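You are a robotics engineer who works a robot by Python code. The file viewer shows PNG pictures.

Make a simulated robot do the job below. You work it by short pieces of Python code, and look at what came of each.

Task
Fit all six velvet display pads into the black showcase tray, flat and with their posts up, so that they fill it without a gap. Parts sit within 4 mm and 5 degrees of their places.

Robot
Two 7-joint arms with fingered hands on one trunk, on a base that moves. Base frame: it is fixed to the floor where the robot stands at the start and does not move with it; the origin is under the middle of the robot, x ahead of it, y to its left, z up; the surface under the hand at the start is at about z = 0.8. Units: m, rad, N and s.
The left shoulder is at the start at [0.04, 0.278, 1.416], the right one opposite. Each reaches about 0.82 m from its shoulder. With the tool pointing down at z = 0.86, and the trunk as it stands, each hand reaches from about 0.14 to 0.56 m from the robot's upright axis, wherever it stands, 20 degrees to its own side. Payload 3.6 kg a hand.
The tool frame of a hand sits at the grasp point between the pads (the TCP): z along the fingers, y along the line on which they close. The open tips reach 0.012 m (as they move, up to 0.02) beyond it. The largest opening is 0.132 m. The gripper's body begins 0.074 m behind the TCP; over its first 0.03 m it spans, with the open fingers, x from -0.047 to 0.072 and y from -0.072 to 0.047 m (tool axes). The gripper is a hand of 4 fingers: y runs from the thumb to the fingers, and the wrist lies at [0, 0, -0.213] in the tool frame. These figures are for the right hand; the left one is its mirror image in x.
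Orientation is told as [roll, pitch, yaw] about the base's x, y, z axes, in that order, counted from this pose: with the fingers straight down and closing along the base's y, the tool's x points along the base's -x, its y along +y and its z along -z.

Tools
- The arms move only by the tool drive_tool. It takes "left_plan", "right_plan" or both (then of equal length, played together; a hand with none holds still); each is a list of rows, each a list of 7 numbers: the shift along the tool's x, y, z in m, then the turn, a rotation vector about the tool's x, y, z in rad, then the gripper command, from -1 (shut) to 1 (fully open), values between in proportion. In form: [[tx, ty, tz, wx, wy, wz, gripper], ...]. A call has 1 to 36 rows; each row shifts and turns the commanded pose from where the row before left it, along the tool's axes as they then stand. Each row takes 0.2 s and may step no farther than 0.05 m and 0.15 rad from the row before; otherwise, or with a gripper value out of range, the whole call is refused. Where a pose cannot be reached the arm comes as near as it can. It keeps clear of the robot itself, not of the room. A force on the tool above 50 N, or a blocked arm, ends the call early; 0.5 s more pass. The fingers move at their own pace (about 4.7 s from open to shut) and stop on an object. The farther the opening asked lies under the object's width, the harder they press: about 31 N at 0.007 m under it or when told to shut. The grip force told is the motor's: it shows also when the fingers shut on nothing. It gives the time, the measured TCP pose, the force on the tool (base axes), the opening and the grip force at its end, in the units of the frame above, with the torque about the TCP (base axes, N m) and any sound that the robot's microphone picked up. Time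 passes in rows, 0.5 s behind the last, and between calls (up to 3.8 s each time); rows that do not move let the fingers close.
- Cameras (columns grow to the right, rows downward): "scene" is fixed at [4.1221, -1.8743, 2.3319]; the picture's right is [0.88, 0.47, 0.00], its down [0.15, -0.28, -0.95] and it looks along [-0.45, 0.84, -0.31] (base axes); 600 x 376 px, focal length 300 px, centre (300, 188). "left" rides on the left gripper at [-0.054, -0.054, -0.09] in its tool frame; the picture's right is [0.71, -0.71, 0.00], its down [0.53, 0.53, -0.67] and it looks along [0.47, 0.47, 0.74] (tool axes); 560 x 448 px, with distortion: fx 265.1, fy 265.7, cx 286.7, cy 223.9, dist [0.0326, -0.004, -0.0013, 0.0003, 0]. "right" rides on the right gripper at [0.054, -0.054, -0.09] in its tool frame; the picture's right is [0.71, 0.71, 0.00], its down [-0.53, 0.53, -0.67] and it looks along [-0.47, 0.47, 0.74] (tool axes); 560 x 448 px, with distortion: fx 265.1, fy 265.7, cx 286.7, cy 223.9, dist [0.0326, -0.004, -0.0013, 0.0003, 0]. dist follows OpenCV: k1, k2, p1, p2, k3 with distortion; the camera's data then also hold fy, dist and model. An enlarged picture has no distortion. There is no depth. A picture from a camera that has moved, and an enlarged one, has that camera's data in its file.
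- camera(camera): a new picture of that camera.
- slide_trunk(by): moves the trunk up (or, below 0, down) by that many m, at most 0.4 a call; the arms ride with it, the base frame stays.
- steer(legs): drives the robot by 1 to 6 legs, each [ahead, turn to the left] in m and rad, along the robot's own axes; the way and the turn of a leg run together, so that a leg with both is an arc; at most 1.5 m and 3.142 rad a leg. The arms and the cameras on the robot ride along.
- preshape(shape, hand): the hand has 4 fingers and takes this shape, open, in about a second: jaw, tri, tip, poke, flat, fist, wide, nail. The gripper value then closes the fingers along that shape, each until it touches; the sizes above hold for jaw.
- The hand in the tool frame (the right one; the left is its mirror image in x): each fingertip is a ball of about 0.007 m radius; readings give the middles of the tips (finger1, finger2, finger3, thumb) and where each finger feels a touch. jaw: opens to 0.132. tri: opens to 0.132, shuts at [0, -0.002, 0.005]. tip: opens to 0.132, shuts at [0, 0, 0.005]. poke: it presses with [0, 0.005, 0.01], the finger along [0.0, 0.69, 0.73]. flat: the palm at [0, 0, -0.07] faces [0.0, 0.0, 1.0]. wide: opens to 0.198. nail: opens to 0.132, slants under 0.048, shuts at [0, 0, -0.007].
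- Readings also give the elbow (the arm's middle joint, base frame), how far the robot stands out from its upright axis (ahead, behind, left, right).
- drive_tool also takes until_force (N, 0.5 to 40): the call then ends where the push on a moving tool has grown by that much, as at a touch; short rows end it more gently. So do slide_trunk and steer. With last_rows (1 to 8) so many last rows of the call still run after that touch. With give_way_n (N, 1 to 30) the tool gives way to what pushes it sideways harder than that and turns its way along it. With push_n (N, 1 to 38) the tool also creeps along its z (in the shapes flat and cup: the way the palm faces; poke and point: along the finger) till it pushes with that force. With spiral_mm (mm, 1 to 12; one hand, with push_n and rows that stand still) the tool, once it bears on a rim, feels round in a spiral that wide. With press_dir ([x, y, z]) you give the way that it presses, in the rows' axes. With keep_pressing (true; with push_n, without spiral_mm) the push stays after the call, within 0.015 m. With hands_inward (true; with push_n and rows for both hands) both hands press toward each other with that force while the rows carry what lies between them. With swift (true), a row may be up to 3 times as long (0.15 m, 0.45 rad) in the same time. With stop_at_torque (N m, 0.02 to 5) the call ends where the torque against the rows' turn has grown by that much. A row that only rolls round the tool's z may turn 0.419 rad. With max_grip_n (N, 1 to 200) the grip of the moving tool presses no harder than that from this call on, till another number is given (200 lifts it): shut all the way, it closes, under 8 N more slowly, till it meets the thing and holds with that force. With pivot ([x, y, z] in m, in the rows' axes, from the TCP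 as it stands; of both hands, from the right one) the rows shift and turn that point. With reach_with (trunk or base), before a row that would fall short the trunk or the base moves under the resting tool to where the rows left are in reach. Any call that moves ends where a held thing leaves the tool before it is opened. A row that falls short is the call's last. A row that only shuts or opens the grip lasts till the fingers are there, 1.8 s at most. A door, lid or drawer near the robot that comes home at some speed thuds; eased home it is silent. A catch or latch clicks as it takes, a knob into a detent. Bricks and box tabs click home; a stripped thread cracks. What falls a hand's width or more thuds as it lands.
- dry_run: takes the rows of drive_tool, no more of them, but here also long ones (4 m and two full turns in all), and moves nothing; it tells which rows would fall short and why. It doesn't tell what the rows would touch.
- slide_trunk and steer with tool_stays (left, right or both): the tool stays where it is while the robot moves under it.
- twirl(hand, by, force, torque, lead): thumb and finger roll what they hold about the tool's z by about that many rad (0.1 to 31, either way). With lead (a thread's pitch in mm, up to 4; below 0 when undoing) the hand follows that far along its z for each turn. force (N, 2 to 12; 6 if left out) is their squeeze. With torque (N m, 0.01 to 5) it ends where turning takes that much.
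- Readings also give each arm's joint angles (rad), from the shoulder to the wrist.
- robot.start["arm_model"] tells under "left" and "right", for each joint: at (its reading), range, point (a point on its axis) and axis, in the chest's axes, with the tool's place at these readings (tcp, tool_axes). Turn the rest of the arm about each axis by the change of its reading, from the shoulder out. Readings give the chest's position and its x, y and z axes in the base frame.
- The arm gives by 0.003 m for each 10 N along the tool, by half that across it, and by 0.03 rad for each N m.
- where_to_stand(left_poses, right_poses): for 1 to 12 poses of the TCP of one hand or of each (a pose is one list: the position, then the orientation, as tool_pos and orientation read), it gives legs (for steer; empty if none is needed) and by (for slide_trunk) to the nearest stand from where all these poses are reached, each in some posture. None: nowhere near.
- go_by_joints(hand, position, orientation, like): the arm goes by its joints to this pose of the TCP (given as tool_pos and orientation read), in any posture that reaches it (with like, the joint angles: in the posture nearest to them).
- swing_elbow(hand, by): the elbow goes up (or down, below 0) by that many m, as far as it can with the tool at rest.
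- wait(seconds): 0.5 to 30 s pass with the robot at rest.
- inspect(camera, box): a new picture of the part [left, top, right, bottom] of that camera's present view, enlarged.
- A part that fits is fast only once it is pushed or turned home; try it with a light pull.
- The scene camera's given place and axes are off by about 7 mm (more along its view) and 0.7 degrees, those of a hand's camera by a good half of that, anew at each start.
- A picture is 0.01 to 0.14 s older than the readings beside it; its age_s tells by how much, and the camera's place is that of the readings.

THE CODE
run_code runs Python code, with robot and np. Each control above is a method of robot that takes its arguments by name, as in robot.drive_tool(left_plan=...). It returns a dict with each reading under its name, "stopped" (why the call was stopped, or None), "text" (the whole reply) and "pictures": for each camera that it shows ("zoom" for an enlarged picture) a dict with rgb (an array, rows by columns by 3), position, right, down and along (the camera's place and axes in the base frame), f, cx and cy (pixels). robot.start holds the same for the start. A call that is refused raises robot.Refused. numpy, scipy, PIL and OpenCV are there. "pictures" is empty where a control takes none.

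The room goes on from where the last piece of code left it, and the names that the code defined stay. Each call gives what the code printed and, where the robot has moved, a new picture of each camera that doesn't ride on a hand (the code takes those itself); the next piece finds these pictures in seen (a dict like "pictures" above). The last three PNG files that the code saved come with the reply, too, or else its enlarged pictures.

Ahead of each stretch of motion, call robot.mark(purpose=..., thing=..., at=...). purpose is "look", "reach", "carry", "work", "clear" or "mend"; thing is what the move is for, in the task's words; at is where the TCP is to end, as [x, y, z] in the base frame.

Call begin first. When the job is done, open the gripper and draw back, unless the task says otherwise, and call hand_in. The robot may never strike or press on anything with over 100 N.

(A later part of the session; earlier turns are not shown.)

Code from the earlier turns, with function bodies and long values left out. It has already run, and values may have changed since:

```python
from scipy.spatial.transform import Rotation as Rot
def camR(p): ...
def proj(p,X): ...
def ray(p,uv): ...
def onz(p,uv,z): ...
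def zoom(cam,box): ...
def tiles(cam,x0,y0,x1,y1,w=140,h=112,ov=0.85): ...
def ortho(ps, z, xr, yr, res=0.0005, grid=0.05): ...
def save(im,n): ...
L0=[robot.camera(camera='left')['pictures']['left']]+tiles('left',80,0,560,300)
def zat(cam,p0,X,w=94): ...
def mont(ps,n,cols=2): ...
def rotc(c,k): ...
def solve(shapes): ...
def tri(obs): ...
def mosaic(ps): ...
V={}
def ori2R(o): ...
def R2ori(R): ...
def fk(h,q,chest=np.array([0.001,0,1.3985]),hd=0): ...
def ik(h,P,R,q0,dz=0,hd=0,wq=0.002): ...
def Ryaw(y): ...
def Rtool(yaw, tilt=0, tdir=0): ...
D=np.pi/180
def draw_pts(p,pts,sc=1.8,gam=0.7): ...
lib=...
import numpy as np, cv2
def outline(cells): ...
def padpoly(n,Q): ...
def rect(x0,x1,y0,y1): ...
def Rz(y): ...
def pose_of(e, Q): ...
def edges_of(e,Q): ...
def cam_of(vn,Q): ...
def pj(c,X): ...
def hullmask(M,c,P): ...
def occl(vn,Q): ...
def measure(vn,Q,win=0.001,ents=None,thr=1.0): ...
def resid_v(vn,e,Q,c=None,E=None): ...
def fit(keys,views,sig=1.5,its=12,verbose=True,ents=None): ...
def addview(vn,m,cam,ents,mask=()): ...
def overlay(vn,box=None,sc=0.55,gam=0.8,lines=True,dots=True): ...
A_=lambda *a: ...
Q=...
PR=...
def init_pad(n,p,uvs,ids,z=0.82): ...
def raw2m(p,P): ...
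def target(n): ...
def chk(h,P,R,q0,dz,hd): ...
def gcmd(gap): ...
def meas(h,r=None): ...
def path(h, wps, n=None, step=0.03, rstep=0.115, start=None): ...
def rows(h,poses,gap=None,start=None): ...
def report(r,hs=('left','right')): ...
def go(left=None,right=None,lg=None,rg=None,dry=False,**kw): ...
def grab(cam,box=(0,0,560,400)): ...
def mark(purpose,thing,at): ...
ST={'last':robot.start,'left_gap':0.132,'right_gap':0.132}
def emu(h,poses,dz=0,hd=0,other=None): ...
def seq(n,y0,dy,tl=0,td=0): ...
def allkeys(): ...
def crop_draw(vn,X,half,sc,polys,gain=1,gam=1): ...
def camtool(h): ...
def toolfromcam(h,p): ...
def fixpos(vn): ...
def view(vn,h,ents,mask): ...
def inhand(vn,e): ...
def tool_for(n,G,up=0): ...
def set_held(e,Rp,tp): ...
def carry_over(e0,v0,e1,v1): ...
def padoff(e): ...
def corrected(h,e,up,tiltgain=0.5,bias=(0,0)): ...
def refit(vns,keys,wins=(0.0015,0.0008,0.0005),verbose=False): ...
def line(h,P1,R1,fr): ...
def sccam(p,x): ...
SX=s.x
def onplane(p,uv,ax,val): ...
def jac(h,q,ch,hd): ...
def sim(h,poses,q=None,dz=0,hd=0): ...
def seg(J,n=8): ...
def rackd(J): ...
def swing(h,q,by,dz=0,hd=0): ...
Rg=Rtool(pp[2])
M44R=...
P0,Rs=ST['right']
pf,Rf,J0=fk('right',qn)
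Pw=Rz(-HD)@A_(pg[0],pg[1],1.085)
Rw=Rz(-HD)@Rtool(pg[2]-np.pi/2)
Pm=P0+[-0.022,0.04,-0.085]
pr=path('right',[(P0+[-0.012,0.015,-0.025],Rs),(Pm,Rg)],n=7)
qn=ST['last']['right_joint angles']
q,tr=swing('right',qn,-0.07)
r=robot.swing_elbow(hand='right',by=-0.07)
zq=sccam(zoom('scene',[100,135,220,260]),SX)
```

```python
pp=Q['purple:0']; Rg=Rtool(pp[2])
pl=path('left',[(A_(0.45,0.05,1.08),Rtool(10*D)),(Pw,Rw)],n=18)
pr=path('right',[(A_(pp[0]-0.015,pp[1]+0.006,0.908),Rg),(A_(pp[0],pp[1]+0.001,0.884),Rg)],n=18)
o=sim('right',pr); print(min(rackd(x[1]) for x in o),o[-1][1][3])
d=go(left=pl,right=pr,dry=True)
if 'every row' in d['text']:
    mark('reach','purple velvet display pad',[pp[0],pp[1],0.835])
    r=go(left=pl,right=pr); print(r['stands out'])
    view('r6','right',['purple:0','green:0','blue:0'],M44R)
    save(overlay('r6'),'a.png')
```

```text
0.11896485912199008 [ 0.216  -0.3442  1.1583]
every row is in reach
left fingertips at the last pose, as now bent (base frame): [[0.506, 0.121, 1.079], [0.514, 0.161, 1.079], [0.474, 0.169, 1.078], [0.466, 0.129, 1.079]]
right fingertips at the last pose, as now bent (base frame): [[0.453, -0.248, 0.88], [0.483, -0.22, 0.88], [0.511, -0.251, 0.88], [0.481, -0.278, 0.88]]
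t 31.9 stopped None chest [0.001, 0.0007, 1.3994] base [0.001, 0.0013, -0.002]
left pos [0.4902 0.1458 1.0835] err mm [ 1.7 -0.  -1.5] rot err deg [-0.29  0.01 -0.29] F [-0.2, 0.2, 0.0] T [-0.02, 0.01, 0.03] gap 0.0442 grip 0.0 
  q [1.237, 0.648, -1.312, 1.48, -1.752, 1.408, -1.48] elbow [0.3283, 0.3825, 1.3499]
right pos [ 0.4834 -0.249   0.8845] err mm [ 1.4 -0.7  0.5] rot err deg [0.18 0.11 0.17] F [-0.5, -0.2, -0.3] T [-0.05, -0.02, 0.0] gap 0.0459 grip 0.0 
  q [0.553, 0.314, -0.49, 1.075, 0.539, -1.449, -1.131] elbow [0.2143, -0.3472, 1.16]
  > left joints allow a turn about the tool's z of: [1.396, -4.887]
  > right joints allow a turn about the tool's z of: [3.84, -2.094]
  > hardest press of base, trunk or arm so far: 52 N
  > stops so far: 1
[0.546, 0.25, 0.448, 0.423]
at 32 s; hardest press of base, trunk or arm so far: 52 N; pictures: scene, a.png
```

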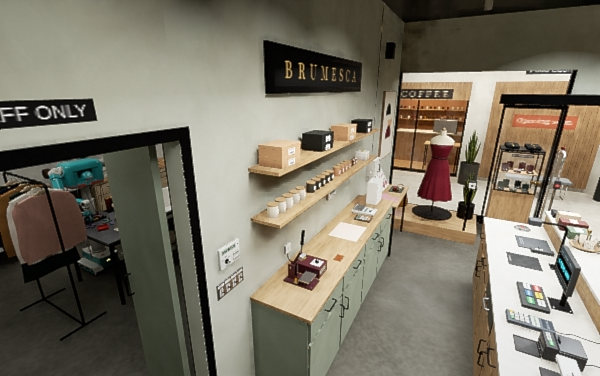

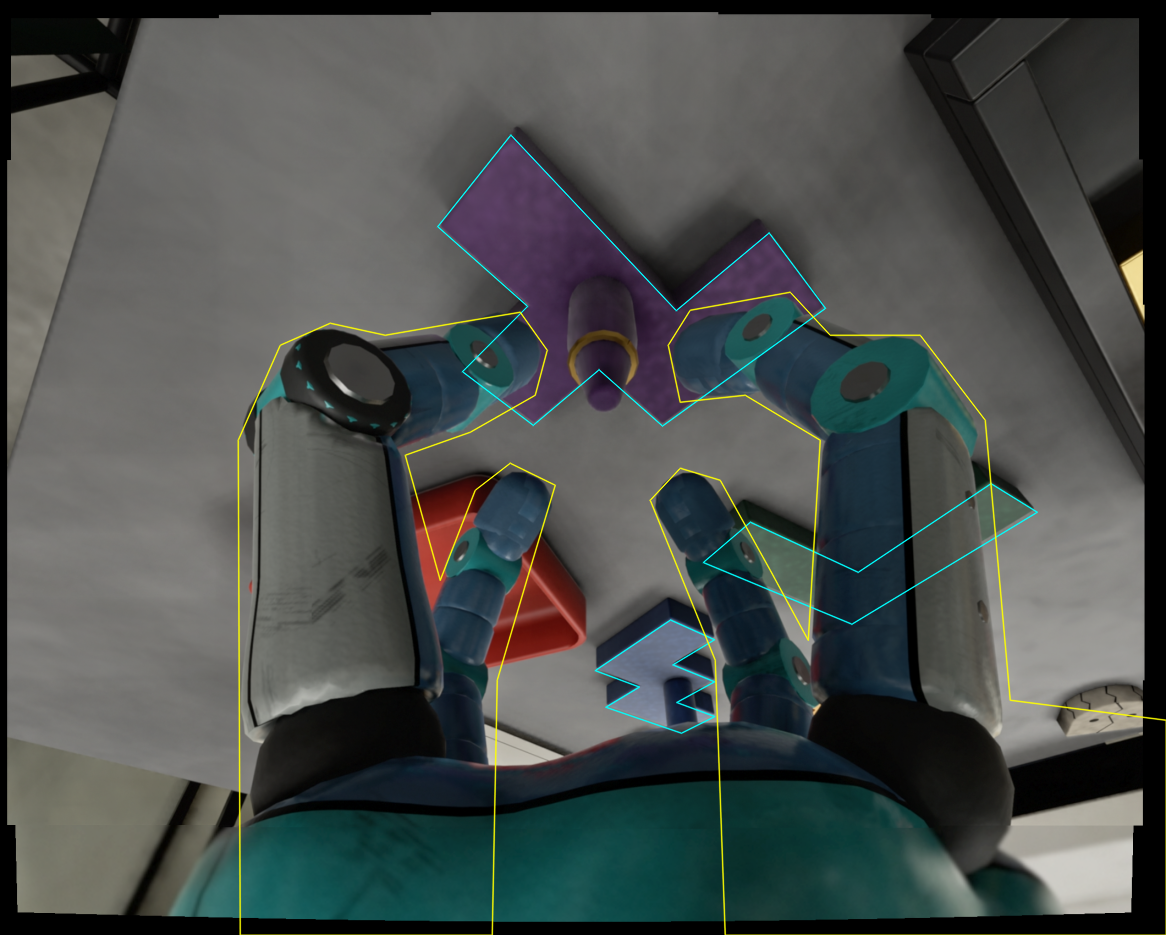

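```python
V['r6']['ents'].append('tray')
for win in (0.001,0.0006):
    measure('r6',Q,win); fit(allkeys()+['fl'],list(V),its=7,verbose=['purple:0','zt','cam_right','v_r6'] if win<0.001 else False)
def toolest(vn):
    # tool pose that agrees with the fitted view
    v=V[vn]; o,Rc=camtool(v['cam']); x=Q['v_'+vn]; R=(Rot.from_rotvec(x[3:]).as_matrix().T@v['R']).T@Rc
    return v['position']+v['R'].T@x[:3]-R@o,R
pp=Q['purple:0']; Pe,Re=toolest('r6'); goal=A_(pp[0],pp[1],Q['zt'][0]+Q['th'][0]+0.021); print(Pe,goal)
r=go(right=path('right',[(ST['right'][0]+goal-Pe,ST['right'][1])],n=5),rg=[0.045,0.045,0.034,0.034,0.034])
if not r['stopped']:
    r=go(right=[ST['right']]*2,rg=0.0,max_grip_n=18)
    R,t=pose_of('purple:0',Q); set_held('purple:h0',R,t)
    view('r7','right',['purple:h0','green:0','blue:0','tray'],[])
    save(overlay('r7'),'a.png')
```

```text
n 4646 med 0.26
  purple:0 [ 482.2  -249.68  -40.89] +- [0.73 0.65 2.93]
  zt [799.63] +- [2.21]
  cam_right [-3.   -0.52 -2.22  3.59 -1.84 -4.26] +- [0.9  1.55 1.73 1.15 1.83 2.09]
  v_r6 [-0.15  0.46 -0.45 -0.37 -0.11  0.98] +- [0.48 0.46 0.52 1.02 1.14 1.03]
[ 0.4835 -0.2491  0.8852] [ 0.4822 -0.2497  0.8337]
t 33.4 stopped None chest [0.0009, 0.0006, 1.3994] base [0.001, 0.0013, -0.002]
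right pos [ 0.4803 -0.2503  0.8341] err mm [-0.5 -1.4  1.6] rot err deg [0.18 0.11 0.17] F [0.2, -0.2, -0.1] T [0.04, 0.01, 0.0] gap 0.0316 grip 0.0 
  q [0.585, 0.248, -0.508, 0.82, 0.529, -1.262, -1.196] elbow [0.2233, -0.3239, 1.1619]
  > right joints allow a turn about the tool's z of: [4.538, -1.92]
  > hardest press of base, trunk or arm so far: 52 N
  > stops so far: 1
t 34.8 stopped None chest [0.0009, 0.0007, 1.3994] base [0.001, 0.0013, -0.002]
right pos [ 0.4801 -0.2508  0.8337] err mm [-0.7 -1.9  1.2] rot err deg [0.18 0.11 0.17] F [-0.7, -0.2, 0.4] T [0.0, -0.02, -0.03] gap 0.0155 grip 17.9 
  q [0.583, 0.248, -0.508, 0.82, 0.529, -1.26, -1.196] elbow [0.2233, -0.3239, 1.1619]
  > left_mean force: [0.04, 0.12, -0.23]
  > right_mean force: [-0.17, -0.1, 0.26]
  > right_touch: [[0.0092, -0.0003, 0.0054], [0.0001, 0.01, 0.0045], [-0.0112, 0.0001, 0.0055], [-0.0007, -0.0099, 0.0051]]
  > right joints allow a turn about the tool's z of: [4.538, -1.92]
  > hardest press of base, trunk or arm so far: 52 N
  > stops so far: 1
at 35 s; hardest press of base, trunk or arm so far: 52 N; pictures: scene, a.png
```

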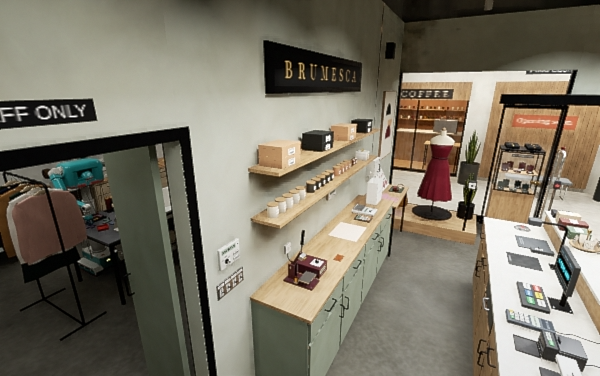

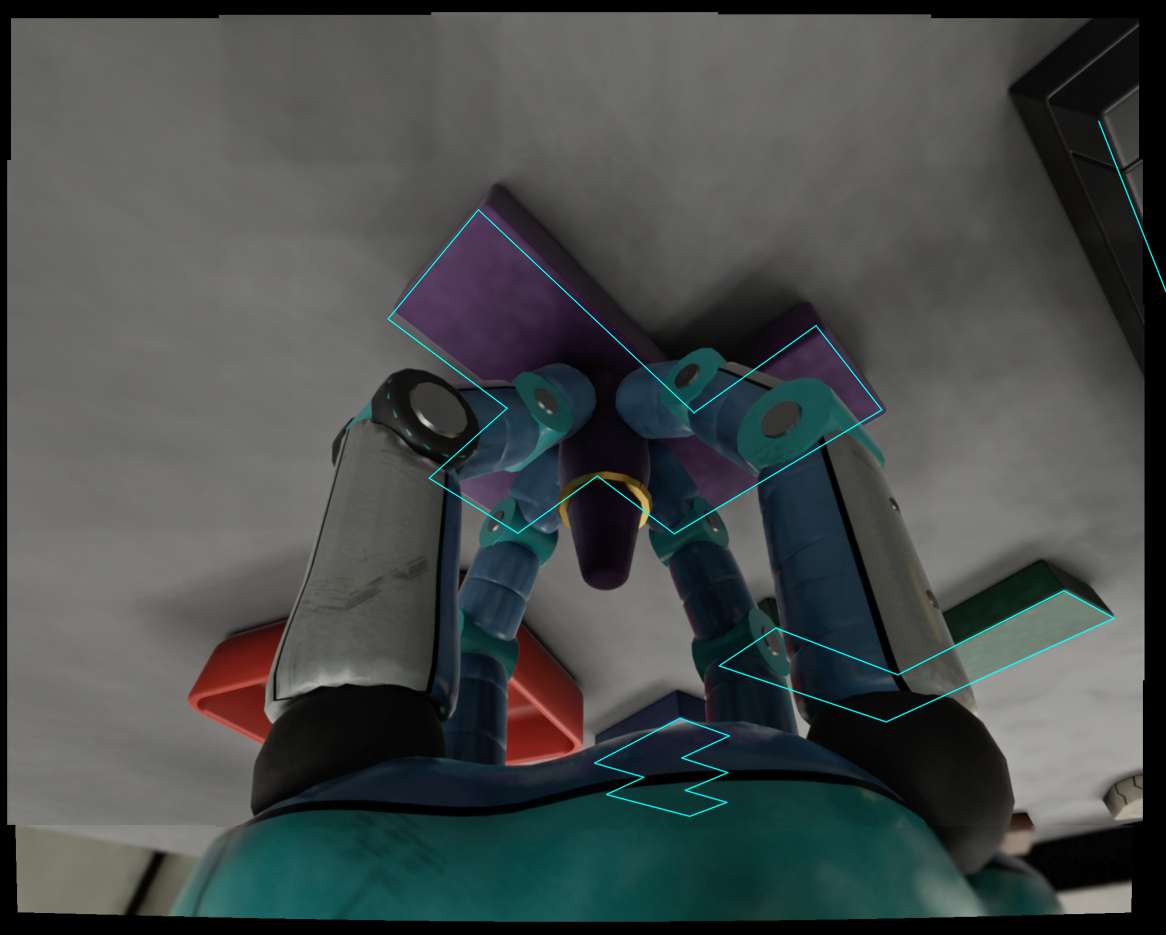

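```python
MGR=[np.array(P)/0.55 for P in ([(240,935),(258,700),(326,430),(385,362),(430,362),(462,380),(510,375),(570,357),(600,385),(560,560),(525,660),(512,935)],
 [(610,385),(640,357),(710,340),(775,375),(825,372),(892,460),(985,720),(1020,935),(700,935),(685,650),(645,540),(650,455),(670,445),(735,520),(775,600),(752,475),(695,432),(640,440)],[(240,935),(300,770),(700,715),(1020,720),(1020,935)])]
V['r7']['mask']=MGR; V['r7']['ents']=['purple:h0','green:0','tray']
Q['purple:1']=Q['purple:0']+[-0.0022,0,0]; V['r7']['ents'][0]='purple:1'
refit(['r7'],['purple:1'],wins=(0.0015,0.001,0.0006),verbose=True)
save(overlay('r7',(600,0,2120,1300),0.7,0.5),'b.png')
G=inhand('r7','purple:1'); print(G[1])
Pt,Rt=tool_for('purple',G,0.0175); P0,Rs=ST['right']
pr=path('right',[(P0+[-0.004,0.004,0.03],Rs),((P0+Pt)/2*[1,1,0]+[0,0,0.885],Rz(-50*D)@Rs),(Pt+[0.012,-0.012,0.014],Rz(4*D)@Rt),(Pt,Rt)])
o=sim('right',pr); print(len(pr),min(rackd(x[1]) for x in o),o[-1][1][3])
d=go(right=pr,dry=True)
if 'every row' in d['text']:
    mark('carry','purple velvet display pad',tool_for('purple',G)[0])
    r=go(right=pr); print(r['stands out'])
    view('r8','right',['purple:h1','tray','red:in','green:0'],MGR); carry_over('purple:1','r7','purple:h1','r8')
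    save(overlay('r8',gam=0.6),'a.png')
```

```text
n 59 med 0.44
  purple:1 [ 481.82 -248.21  -64.27] +- [ 0.42  0.73 10.93]
  v_r7 [-0.31  0.58  0.32 -0.65 -0.2   0.16] +- [0.52 0.36 0.41 1.31 1.16 1.27]
[-0.0017  0.0026  0.021 ]
17 0.1334869347638552 [ 0.0656 -0.2136  1.0976]
every row is in reach
right fingertips at the last pose, as now bent (base frame): [[0.317, -0.059, 0.86], [0.332, -0.071, 0.86], [0.318, -0.087, 0.86], [0.305, -0.072, 0.86]]
t 38.7 stopped None chest [0.0007, 0.0008, 1.3995] base [0.001, 0.0013, -0.002]
right pos [ 0.317  -0.0714  0.8648] err mm [-0.3 -0.6  1.1] rot err deg [-0.06  0.17  0.22] F [-0.7, 0.2, -0.8] T [-0.02, 0.02, 0.0] gap 0.0155 grip 17.7 
  q [0.079, -0.147, -0.506, 1.477, -0.091, -1.613, 0.506] elbow [0.0695, -0.2219, 1.0962]
  > right_touch: [[0.0095, -0.0005, 0.0047], [-0.0007, 0.0099, 0.0045], [-0.0116, 0.0002, 0.0046], [-0.0012, -0.01, 0.0054]]
  > right joints allow a turn about the tool's z of: [0.0, -4.887]
  > hardest press of base, trunk or arm so far: 52 N
  > stops so far: 1
[0.546, 0.25, 0.448, 0.344]
at 39 s; hardest press of base, trunk or arm so far: 52 N; pictures: scene, b.png, a.png
```

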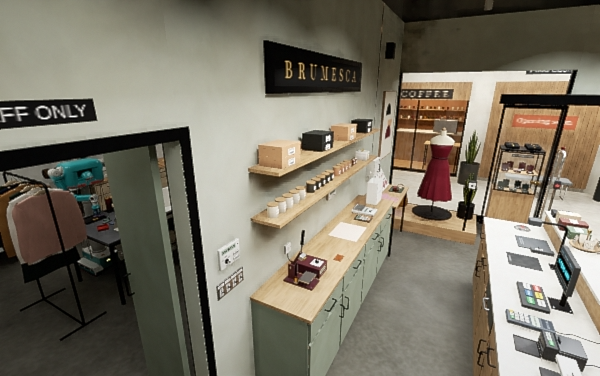

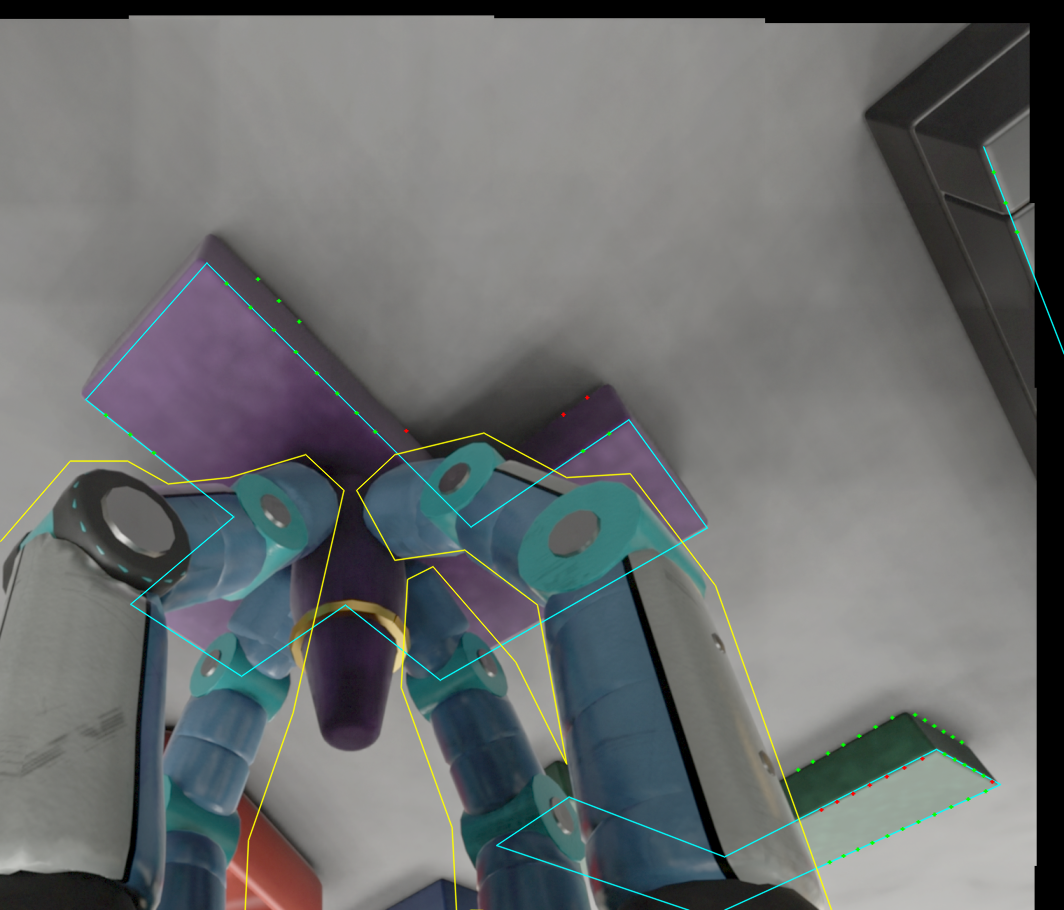

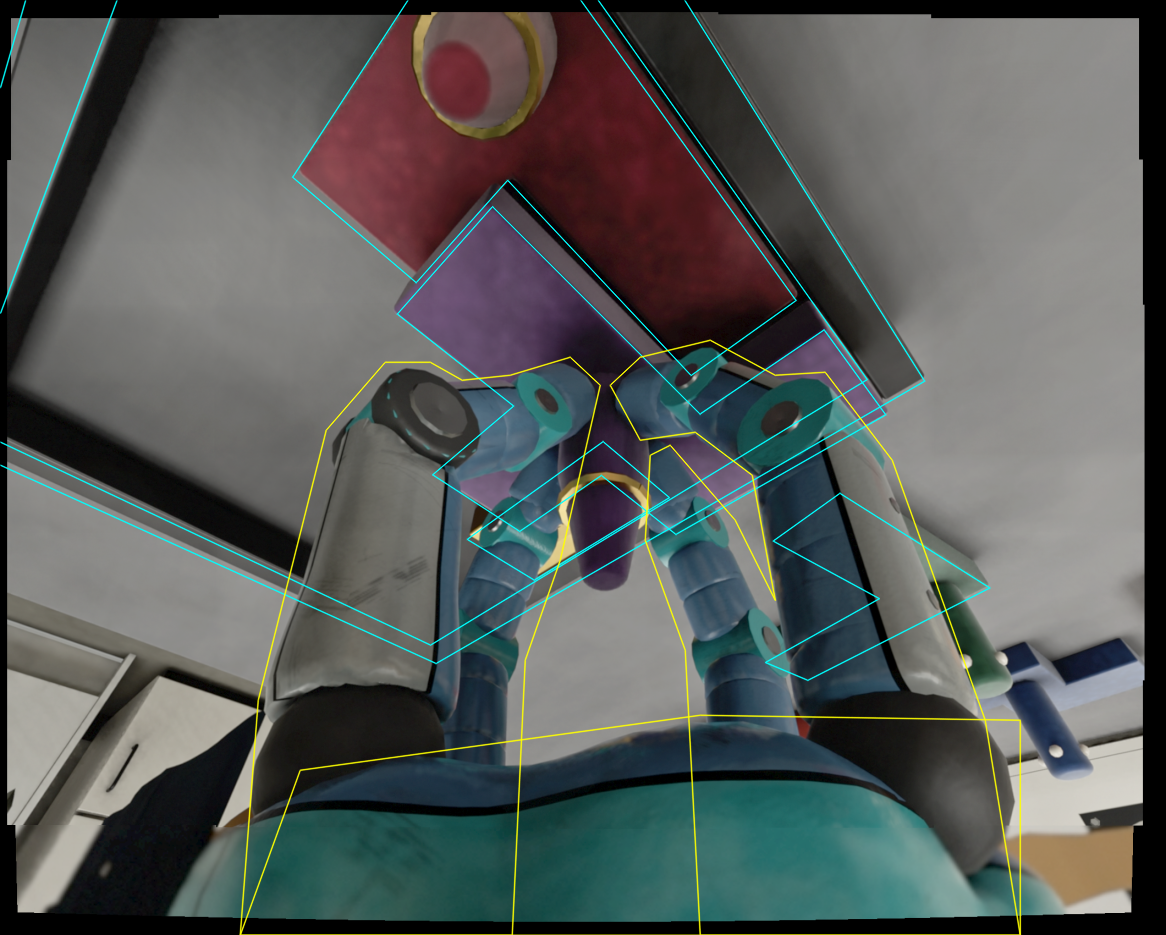

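```python
src=lib[lib.index('def measure'):lib.index('def resid_v')]
src=src.replace("for s in np.linspace(0.004,L-0.004,max(2,int(L/0.005))):","near=np.linalg.norm(c['position']-(a+b)/2)<0.2 and not e.startswith('tray'); hl=0.001 if near else 0.002\n            for s in np.linspace(2*hl,L-2*hl,max(2,int(L/(2.5*hl)))):")
src=src.replace("""                if kind=='bot' and face<0.15: continue
                if kind=='top' and -0.01<face<0.1: continue
""","""                sep=face*0.013*c['f']/dist
                if kind=='bot' and sep<4: continue
                if kind=='top' and 0.5<sep<4: continue
""").replace("X-d*0.002,X,X+d*0.002","X-d*hl,X,X+d*hl").replace("w=max(3,int(win*c['f']/dist));","w=max(3,int(min(win*c['f']/dist,sep*0.6 if sep>=4 else 1e9)));")
exec(src); open('measure2.py','w').write(src)
MGR[0]=np.array([(240,935),(258,700),(326,430),(385,362),(430,362),(462,380),(510,375),(570,357),(600,385),(560,560),(525,660),(512,935),(455,935),(462,600),(485,520),(512,495),(515,470),(480,466),(459,478),(455,935)])/0.55
PR['purple:h1']=(Q['purple:h1'].copy(),A_(.01,.01,.002,.012,.012,.1))
V['r7']['ents']=['green:0','tray']
refit(['r8'],['purple:h1'],wins=(0.0015,0.001,0.0006),verbose=True)
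for win in (0.0006,):
    measure('r8',Q,win); fit(allkeys()+['fl'],list(V),its=7,verbose=['purple:h1','zt','c','g','fl','th','tray','red:in','cam_right','cam_left','v_r8'])
padoff('purple:h1'); padoff('red:in')
save(overlay('r8',(450,0,1750,1150),0.95,0.5),'a.png')
```

```text
n 154 med 0.28
  purple:h1 [  318.48   -71.76   845.04     7.7     12.12 -1564.86] +- [0.16 0.19 0.37 5.99 7.05 4.46]
  v_r8 [-0.3   0.63 -0.71 -0.8   0.24  0.48] +- [0.2  0.29 0.13 1.27 1.1  0.73]
n 4840 med 0.26
  purple:h1 [  318.47   -71.8    844.43     7.26    12.07 -1564.79] +- [0.38 0.39 1.48 6.16 7.07 4.99]
  red:in [ 253.11  -39.31 3135.87] +- [0.42 0.5  5.02]
  tray [ 286.14 -123.26    0.39] +- [0.4  0.4  2.24]
  zt [798.77] +- [1.51]
  th [13.11] +- [0.1]
  c [33.91] +- [0.07]
  g [0.8] +- [0.04]
  cam_left [-1.28 -2.41  0.35  1.4  -2.96 -1.2 ] +- [0.36 1.06 1.16 1.27 1.67 1.82]
  cam_right [-3.3  -0.78 -1.96  3.72 -1.64 -3.86] +- [0.68 1.09 1.23 1.09 1.6  1.85]
  v_r8 [-0.09  0.53 -0.57 -0.57  0.3   0.18] +- [0.52 0.45 0.45 1.34 1.22 1.02]
  fl [12.53] +- [0.38]
purple:h1 off mm [-1.56  0.58 20.02] rot deg [0.42 0.69 0.32] corner range [-2.   0.4 19.3] [-1.4  1.  20.7]
red:in off mm [ 0.92 -0.81  0.  ] rot deg [ 0.    0.   -0.35] corner range [ 0.6 -1.3  0. ] [ 1.  -0.7  0. ]
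at 39 s; hardest press of base, trunk or arm so far: 52 N; pictures: a.png
```

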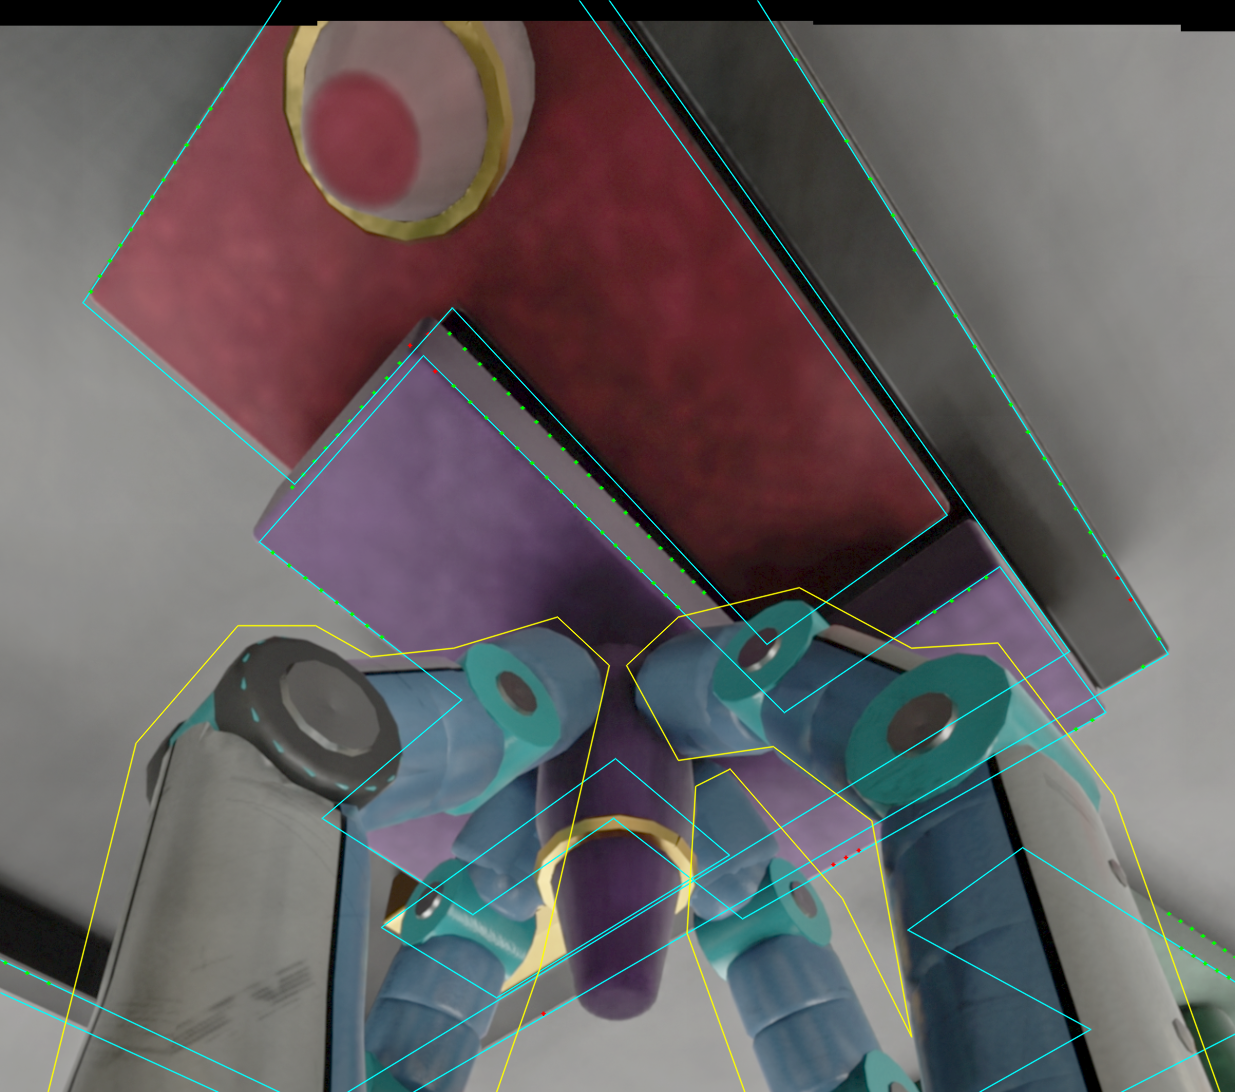

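```python
def edgeres(vn):
    c=cam_of(vn,Q)
    for e in V[vn]['ents']:
        o=V[vn]['obs'].get(e,np.zeros((0,4)))
        if not len(o): continue
        rr=resid_v(vn,e,Q)/o[:,3]; A,B,K=edges_of(e,Q); s=[]
        for k in np.unique(o[:,0]).astype(int):
            d=B[k]-A[k]; n=np.array([d[1],-d[0]]); nm=('+' if n[np.argmax(abs(n))]>0 else '-')+'xy'[np.argmax(abs(n))]
            m=o[:,0]==k; s.append(f'{k}{K[k][0]}{nm} n{m.sum()} {np.median(rr[m]):.1f}px w{o[m,3].mean():.1f}')
        print(e,' | '.join(s))
measure('r8',Q,0.0015); edgeres('r8')
save(overlay('r8',(0,0,1000,1150),1.0,0.5),'a.png'); save(overlay('r8',(1000,0,1750,800),1.5,0.5,lines=False),'b.png')
for vn in ('r5','l7','l6','r0','l0'): print(vn); edgeres(vn)
```

```text
purple:h1 0t-x n5 -1.4px w1.0 | 1t+y n18 0.1px w1.0 | 3t-y n8 -0.0px w1.0 | 8t+x n5 -2.2px w1.0 | 11b+y n21 -0.0px w1.0 | 12b-x n12 0.0px w0.9
tray 0t-y n13 -9.0px w0.8 | 2t+y n17 6.3px w1.0 | 3t+x n13 -0.0px w1.0 | 4t-y n18 -4.7px w1.0 | 5t+x n2 -2.4px w1.0 | 6t+y n21 0.3px w1.0
red:in 1t-x n12 -0.1px w1.0 | 2t-y n11 -8.9px w1.0
green:0 3t+x n1 -0.2px w1.0 | 4t+y n8 0.1px w1.0 | 10b+y n7 0.6px w1.0
r5
purple:0 0t-y n6 -0.4px w1.0 | 1t-x n13 -0.2px w1.0 | 3t+x n6 -0.1px w1.0 | 4t-y n6 0.2px w1.0 | 5t+x n1 -0.0px w1.0 | 8t+y n13 -0.0px w1.0 | 9t-x n6 -0.3px w1.0 | 10b-y n6 0.2px w0.9 | 11b-x n12 0.4px w1.0 | 19b-x n6 0.5px w1.0
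green:0 0t-y n10 -0.5px w1.0 | 1t-x n13 -0.4px w1.0 | 2t-y n6 -0.6px w1.0 | 3t+x n14 -0.3px w1.0 | 4t+y n12 -0.7px w1.0 | 6b-y n8 0.0px w1.0 | 7b-x n13 0.1px w1.0 | 8b-y n6 0.4px w1.0
blue:0 0t-y n6 -0.3px w1.0 | 1t+x n4 1.0px w1.0 | 2t-y n6 -0.3px w1.0 | 3t+x n6 -0.1px w1.0 | 4t+y n4 -0.6px w1.0 | 5t-x n3 -0.5px w1.0 | 6t+y n2 -0.6px w1.0 | 7t-x n4 -0.3px w1.0 | 8t+y n6 0.2px w1.0 | 9t-x n6 -0.2px w1.0 | 10b-y n5 0.3px w1.0 | 12b-y n5 0.8px w0.9 | 15b-x n3 0.1px w1.0 | 17b-x n5 0.1px w1.0 | 19b-x n6 0.1px w1.0
tray 0t-y n16 0.2px w1.0 | 2t+y n15 0.2px w1.0 | 3t+x n6 -0.2px w1.0 | 4t-y n15 -0.2px w1.0 | 5t+x n19 0.3px w1.0 | 6t+y n14 -0.6px w1.0 | 8p-y n6 -0.2px w1.0 | 9p+x n5 -0.2px w1.0 | 10p+y n5 0.0px w1.0 | 11p-x n13 0.1px w1.0
red:in 0t+y n12 0.9px w1.0 | 1t-x n11 0.5px w1.0 | 2t-y n6 0.0px w1.0 | 3t+x n6 0.5px w1.0 | 4t-y n13 0.9px w1.0
pink:0 0t-y n14 0.4px w1.0 | 2t+y n6 0.2px w1.0 | 4t+y n7 -0.4px w1.0 | 5t-x n13 -0.1px w1.0 | 6b-y n15 -0.6px w1.0
cream:0 0t-y n6 0.8px w1.0 | 1t+x n6 0.7px w1.0 | 2t-y n6 0.5px w1.0 | 3t+x n6 0.2px w1.0 | 4t+y n3 0.1px w1.0 | 7t-x n7 0.3px w1.0 | 8b-y n6 -0.6px w1.0 | 10b-y n5 -0.9px w0.9 | 15b-x n7 2.1px w1.0
l7
pink:0 0t-y n19 0.2px w1.0 | 1t+x n6 0.1px w1.0 | 2t+y n6 -0.1px w1.0 | 3t+x n5 0.1px w1.0 | 4t+y n6 0.1px w1.0 | 5t-x n13 0.5px w1.0 | 6b-y n19 -0.1px w1.0 | 7b+x n6 0.3px w1.0 | 9b+x n5 -0.3px w0.9
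red:in 1t-x n6 0.1px w1.0 | 2t-y n6 -0.1px w1.0 | 3t+x n6 0.7px w1.0 | 4t-y n13 0.0px w1.0 | 5t+x n6 0.4px w1.0
tray 0t-y n32 -0.4px w0.9 | 1t-x n34 -1.5px w1.0 | 2t+y n14 -0.1px w1.0 | 3t+x n15 1.0px w1.0 | 4t-y n16 0.1px w1.0 | 5t+x n43 -0.6px w1.0 | 7t-x n18 -0.6px w1.0 | 9p+x n13 -0.2px w1.0 | 10p+y n5 -0.5px w1.0
green:0 0t-y n13 0.1px w1.0 | 4t+y n12 0.5px w1.0 | 5t-x n6 -0.2px w1.0
purple:0 0t-y n6 -0.3px w1.0 | 1t-x n13 0.0px w1.0 | 2t-y n1 -0.3px w1.0 | 3t+x n3 0.6px w1.0 | 4t-y n4 -0.5px w1.0 | 5t+x n3 0.1px w1.0 | 6t+y n6 -0.1px w1.0 | 7t+x n5 1.3px w1.0 | 8t+y n13 -0.2px w1.0 | 9t-x n6 -0.2px w1.0 | 16b+y n6 -0.5px w0.9 | 18b+y n13 -0.2px w1.0
l6
red:h3 0t+y n15 -0.1px w1.0 | 4t-y n12 -0.1px w1.0 | 5t+x n6 -0.1px w1.0
tray 2t+y n11 -1.8px w1.0 | 3t+x n3 0.6px w1.0 | 6t+y n14 -0.0px w0.8 | 10p+y n3 1.2px w1.0 | 11p-x n13 -0.1px w1.0
r0
tray 0t-y n15 0.3px w1.0 | 1t-x n40 -0.2px w1.0 | 2t+y n25 0.1px w1.0 | 3t+x n14 -0.0px w1.0 | 4t-y n25 0.1px w1.0 | 5t+x n45 0.2px w1.0 | 6t+y n16 -0.1px w1.0 | 7t-x n14 -0.0px w1.0 | 8p-y n6 0.1px w1.0 | 9p+x n13 -0.1px w1.0 | 10p+y n6 0.2px w1.0 | 11p-x n13 0.4px w1.0
purple:0 0t-y n6 -0.1px w1.0 | 1t-x n13 -0.2px w1.0 | 3t+x n6 -0.1px w1.0 | 5t+x n6 -0.2px w1.0 | 6t+y n2 -0.1px w1.0 | 7t+x n5 -0.2px w1.0 | 8t+y n13 0.1px w1.0 | 9t-x n6 -0.4px w1.0 | 10b-y n5 0.3px w0.9 | 11b-x n13 0.2px w0.9 | 19b-x n6 0.3px w1.0
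green:0 0t-y n13 -0.3px w1.0 | 1t-x n13 -0.3px w1.0 | 2t-y n6 -0.2px w1.0 | 3t+x n15 -0.4px w1.0 | 4t+y n15 -0.4px w1.0 | 5t-x n6 -0.5px w1.0 | 6b-y n13 0.1px w1.0 | 7b-x n13 -0.0px w1.0 | 8b-y n6 0.7px w0.8 | 11b-x n6 0.1px w1.0
red:0 0t-y n16 -0.3px w1.0 | 1t+x n2 -0.2px w1.0 | 2t+y n6 -0.2px w1.0 | 3t-x n6 -0.2px w1.0 | 4t+y n13 -0.2px w1.0 | 5t-x n6 -0.2px w1.0 | 6b-y n19 -0.2px w1.0 | 9b-x n5 0.0px w0.9 | 11b-x n6 -0.1px w1.0
blue:0 0t-y n13 -0.2px w1.0 | 1t+x n6 0.2px w1.0 | 2t-y n6 -0.3px w1.0 | 3t+x n6 -0.3px w1.0 | 4t+y n6 -0.2px w1.0 | 5t-x n4 -0.3px w1.0 | 6t+y n2 -0.3px w1.0 | 7t-x n3 -0.0px w1.0 | 8t+y n6 0.6px w1.0 | 9t-x n6 -0.1px w1.0 | 10b-y n13 0.3px w1.0 | 12b-y n5 0.4px w0.9 | 15b-x n4 0.2px w1.0 | 17b-x n6 0.2px w0.9 | 19b-x n6 0.2px w1.0
cream:0 0t-y n6 0.5px w1.0 | 1t+x n6 0.6px w1.0 | 2t-y n6 0.2px w1.0 | 3t+x n6 0.2px w1.0 | 4t+y n2 0.5px w1.0 | 5t+x n1 0.0px w1.0 | 6t+y n6 0.3px w1.0 | 7t-x n15 0.6px w1.0 | 8b-y n6 -0.6px w1.0 | 10b-y n5 -0.6px w0.9 | 15b-x n17 -1.8px w1.0
l0
tray 0t-y n30 -0.2px w1.0 | 1t-x n10 -1.1px w1.0 | 3t+x n14 0.2px w1.0 | 5t+x n11 -1.8px w1.0 | 7t-x n13 0.0px w1.0 | 10p+y n4 -1.1px w1.0 | 11p-x n4 -0.0px w1.0
red:0 2t+y n6 -0.3px w1.0 | 3t-x n6 0.2px w1.0 | 4t+y n13 -0.2px w1.0 | 5t-x n6 0.1px w1.0
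pink:0 0t-y n18 0.1px w1.0 | 1t+x n6 0.1px w1.0 | 2t+y n6 0.0px w1.0 | 3t+x n4 0.1px w1.0 | 5t-x n1 0.5px w1.0 | 6b-y n19 -0.2px w1.0 | 7b+x n5 0.6px w1.0 | 9b+x n6 -0.6px w0.9
at 39 s; hardest press of base, trunk or arm so far: 52 N; pictures: a.png, b.png
```

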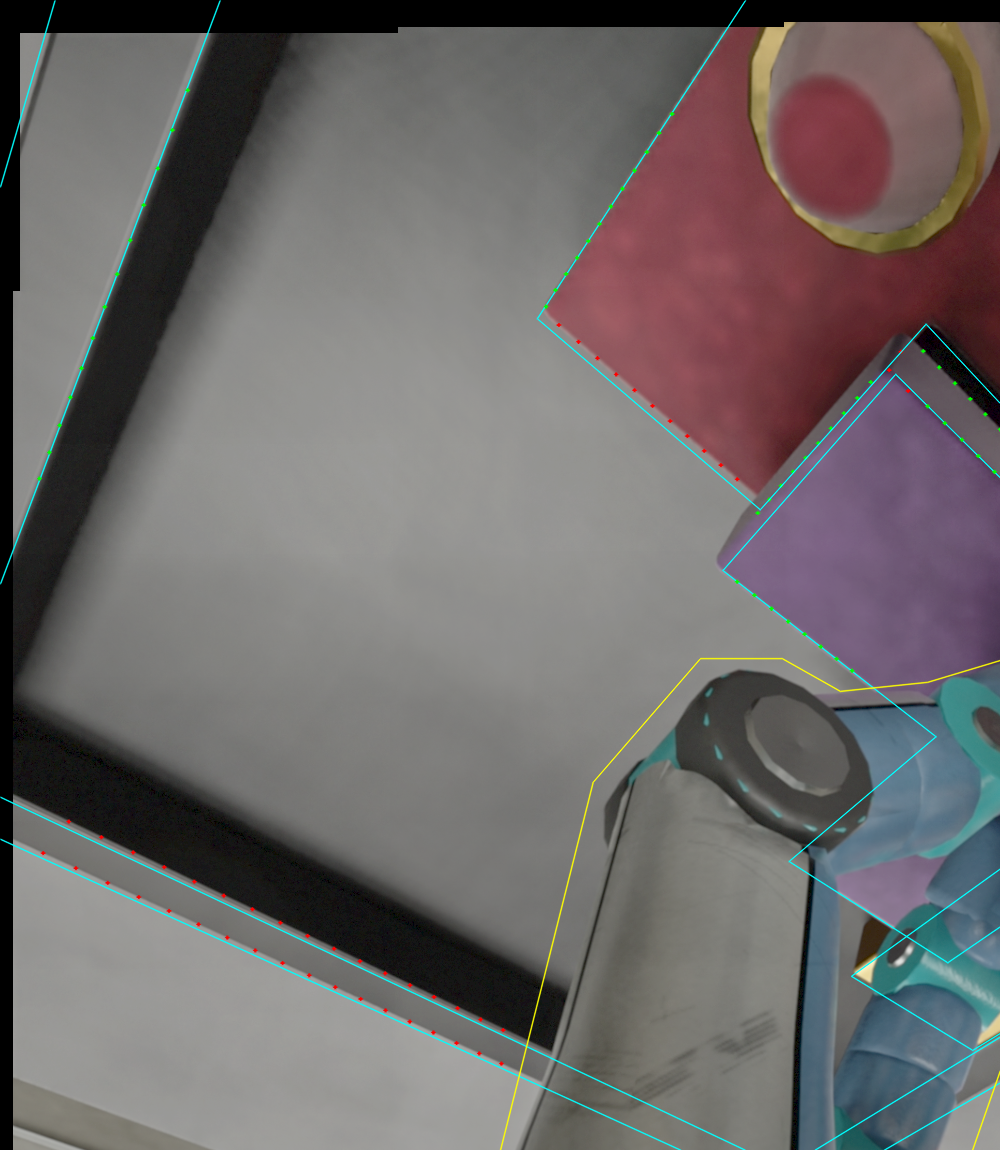

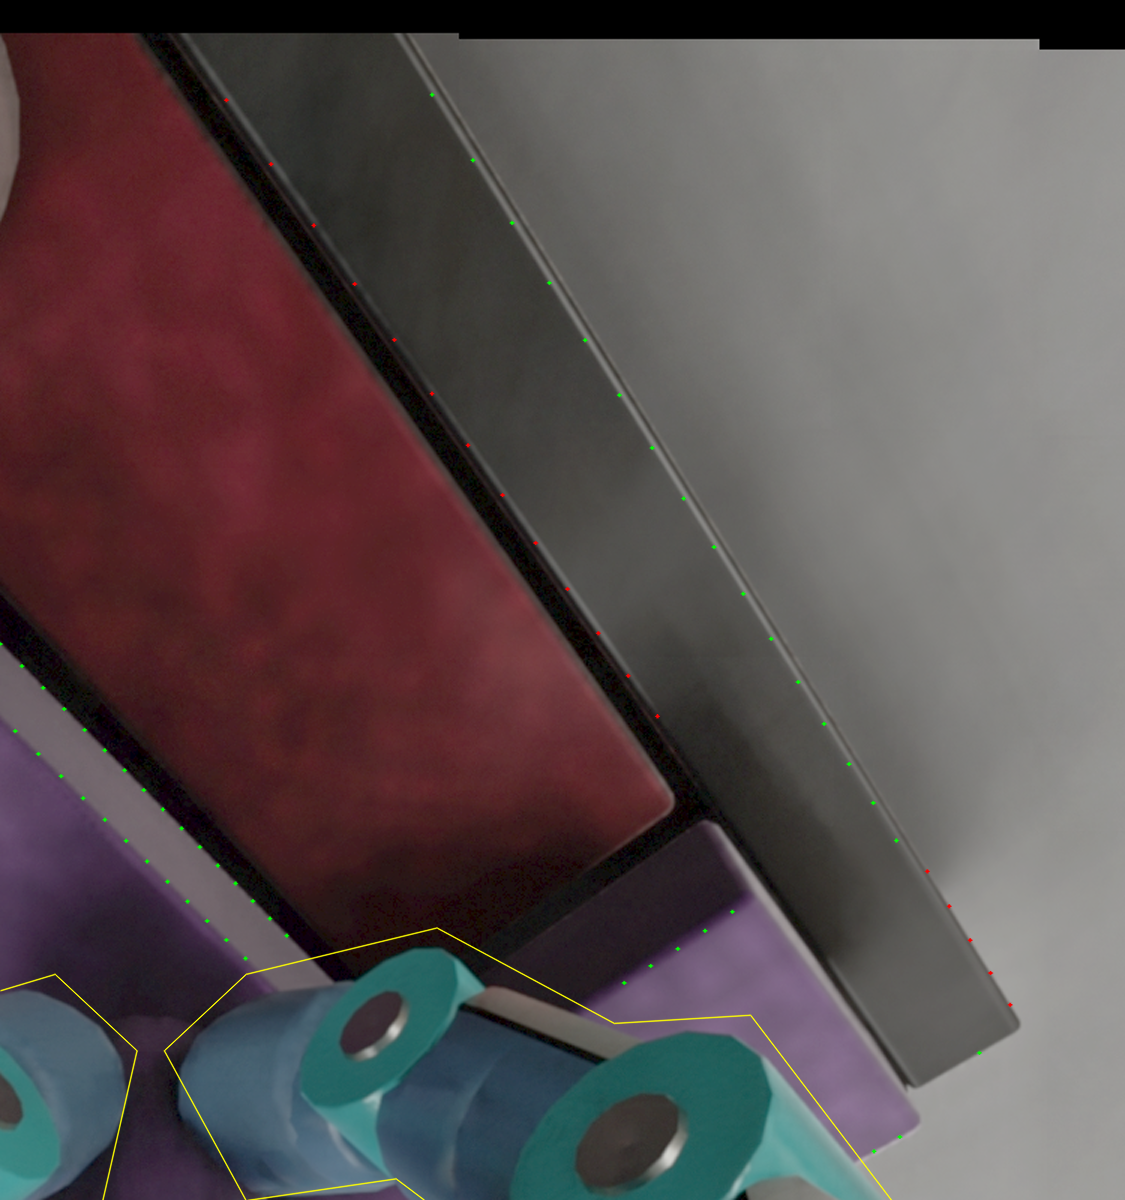

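```python
src=src.replace("if kind=='top' and 0.5<sep<4: continue","if ':in' in e: sep=0\n                if kind=='top' and 0.5<sep<4: continue").replace("(i-.54)*cc,(i+.54)*cc,(j-.54)*cc,(j+.54)*cc","(i-.5)*cc,(i+.5)*cc,(j-.5)*cc,(j+.5)*cc")
src=src.replace("if M[G[...,1].astype(int),G[...,0].astype(int)].any(): continue","bad=M[G[...,1].astype(int),G[...,0].astype(int)].any(1)\n                if bad[w+2:w+9].any(): continue").replace("and g[i]>0.4*thr]","and g[i]>0.4*thr and not bad[i-2:i+3].any()]")
exec(src); open('measure2.py','w').write(src)
V['r8']['skip']={('tray',6)}
refit(['r8'],['purple:h1'],wins=(0.002,0.001,0.0006),verbose=True)
for win in (0.0006,):
    measure('r8',Q,win); fit(allkeys()+['fl'],list(V),its=7,verbose=['purple:h1','zt','c','g','fl','th','ab','tray','red:in','cam_right','cam_left','v_r8'])
padoff('purple:h1'); padoff('red:in'); edgeres('r8')
save(overlay('r8',(450,0,1750,1150),0.95,0.5),'a.png')
```

```text
n 231 med 0.5
  purple:h1 [  318.57   -72.55   844.79     6.34    12.31 -1561.92] +- [0.16 0.18 0.36 5.99 7.22 4.48]
  v_r8 [-0.59  1.27 -0.42 -0.26  0.79 -2.59] +- [0.16 0.23 0.12 1.11 0.94 0.71]
n 4913 med 0.26
  purple:h1 [  318.66   -72.49   844.57     6.46    12.75 -1561.56] +- [0.38 0.39 1.48 6.15 7.17 5.  ]
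  red:in [ 253.14  -39.36 3137.49] +- [0.4  0.44 3.11]
  tray [ 286.26 -123.23    1.44] +- [0.4  0.4  2.24]
  zt [798.58] +- [1.5]
  th [13.13] +- [0.1]
  c [33.91] +- [0.07]
  g [0.81] +- [0.04]
  ab [ 85.67 102.45] +- [0.14 0.18]
  cam_left [-1.4  -2.61  0.53  1.46 -2.33 -1.56] +- [0.36 1.05 1.16 1.26 1.67 1.81]
  cam_right [-3.53 -0.43 -1.54  4.37 -1.14 -4.98] +- [0.67 1.09 1.23 1.07 1.58 1.84]
  v_r8 [-0.3   0.87 -0.52 -0.32  0.62 -1.66] +- [0.52 0.44 0.45 1.28 1.18 0.98]
  fl [12.25] +- [0.29]
purple:h1 off mm [-1.43 -0.17 20.61] rot deg [0.37 0.73 0.45] corner range [-2.  -0.5 19.9] [-1.2  0.3 21.3]
red:in off mm [ 0.91 -0.84  0.  ] rot deg [ 0.    0.   -0.32] corner range [ 0.6 -1.3  0. ] [ 1.  -0.8  0. ]
purple:h1 0t-x n5 -1.5px w1.0 | 1t+y n18 0.1px w1.0 | 3t-y n8 0.0px w1.0 | 8t+x n5 -2.4px w1.0 | 11b+y n21 -0.0px w1.0 | 12b-x n12 0.1px w0.9
tray 0t-y n13 -0.4px w0.8 | 2t+y n18 0.7px w1.0 | 3t+x n15 -0.2px w1.0 | 4t-y n18 0.6px w1.0 | 5t+x n4 -0.9px w1.0 | 7t-x n1 -3.2px w1.0
red:in 0t+y n30 -0.2px w1.0 | 1t-x n13 -0.0px w1.0 | 2t-y n12 -0.4px w1.0 | 4t-y n13 -3.6px w0.3 | 5t+x n3 1.3px w0.8
green:0 3t+x n1 -0.6px w1.0 | 4t+y n9 -0.6px w1.0 | 10b+y n8 -0.3px w1.0
at 39 s; hardest press of base, trunk or arm so far: 52 N; pictures: a.png
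```

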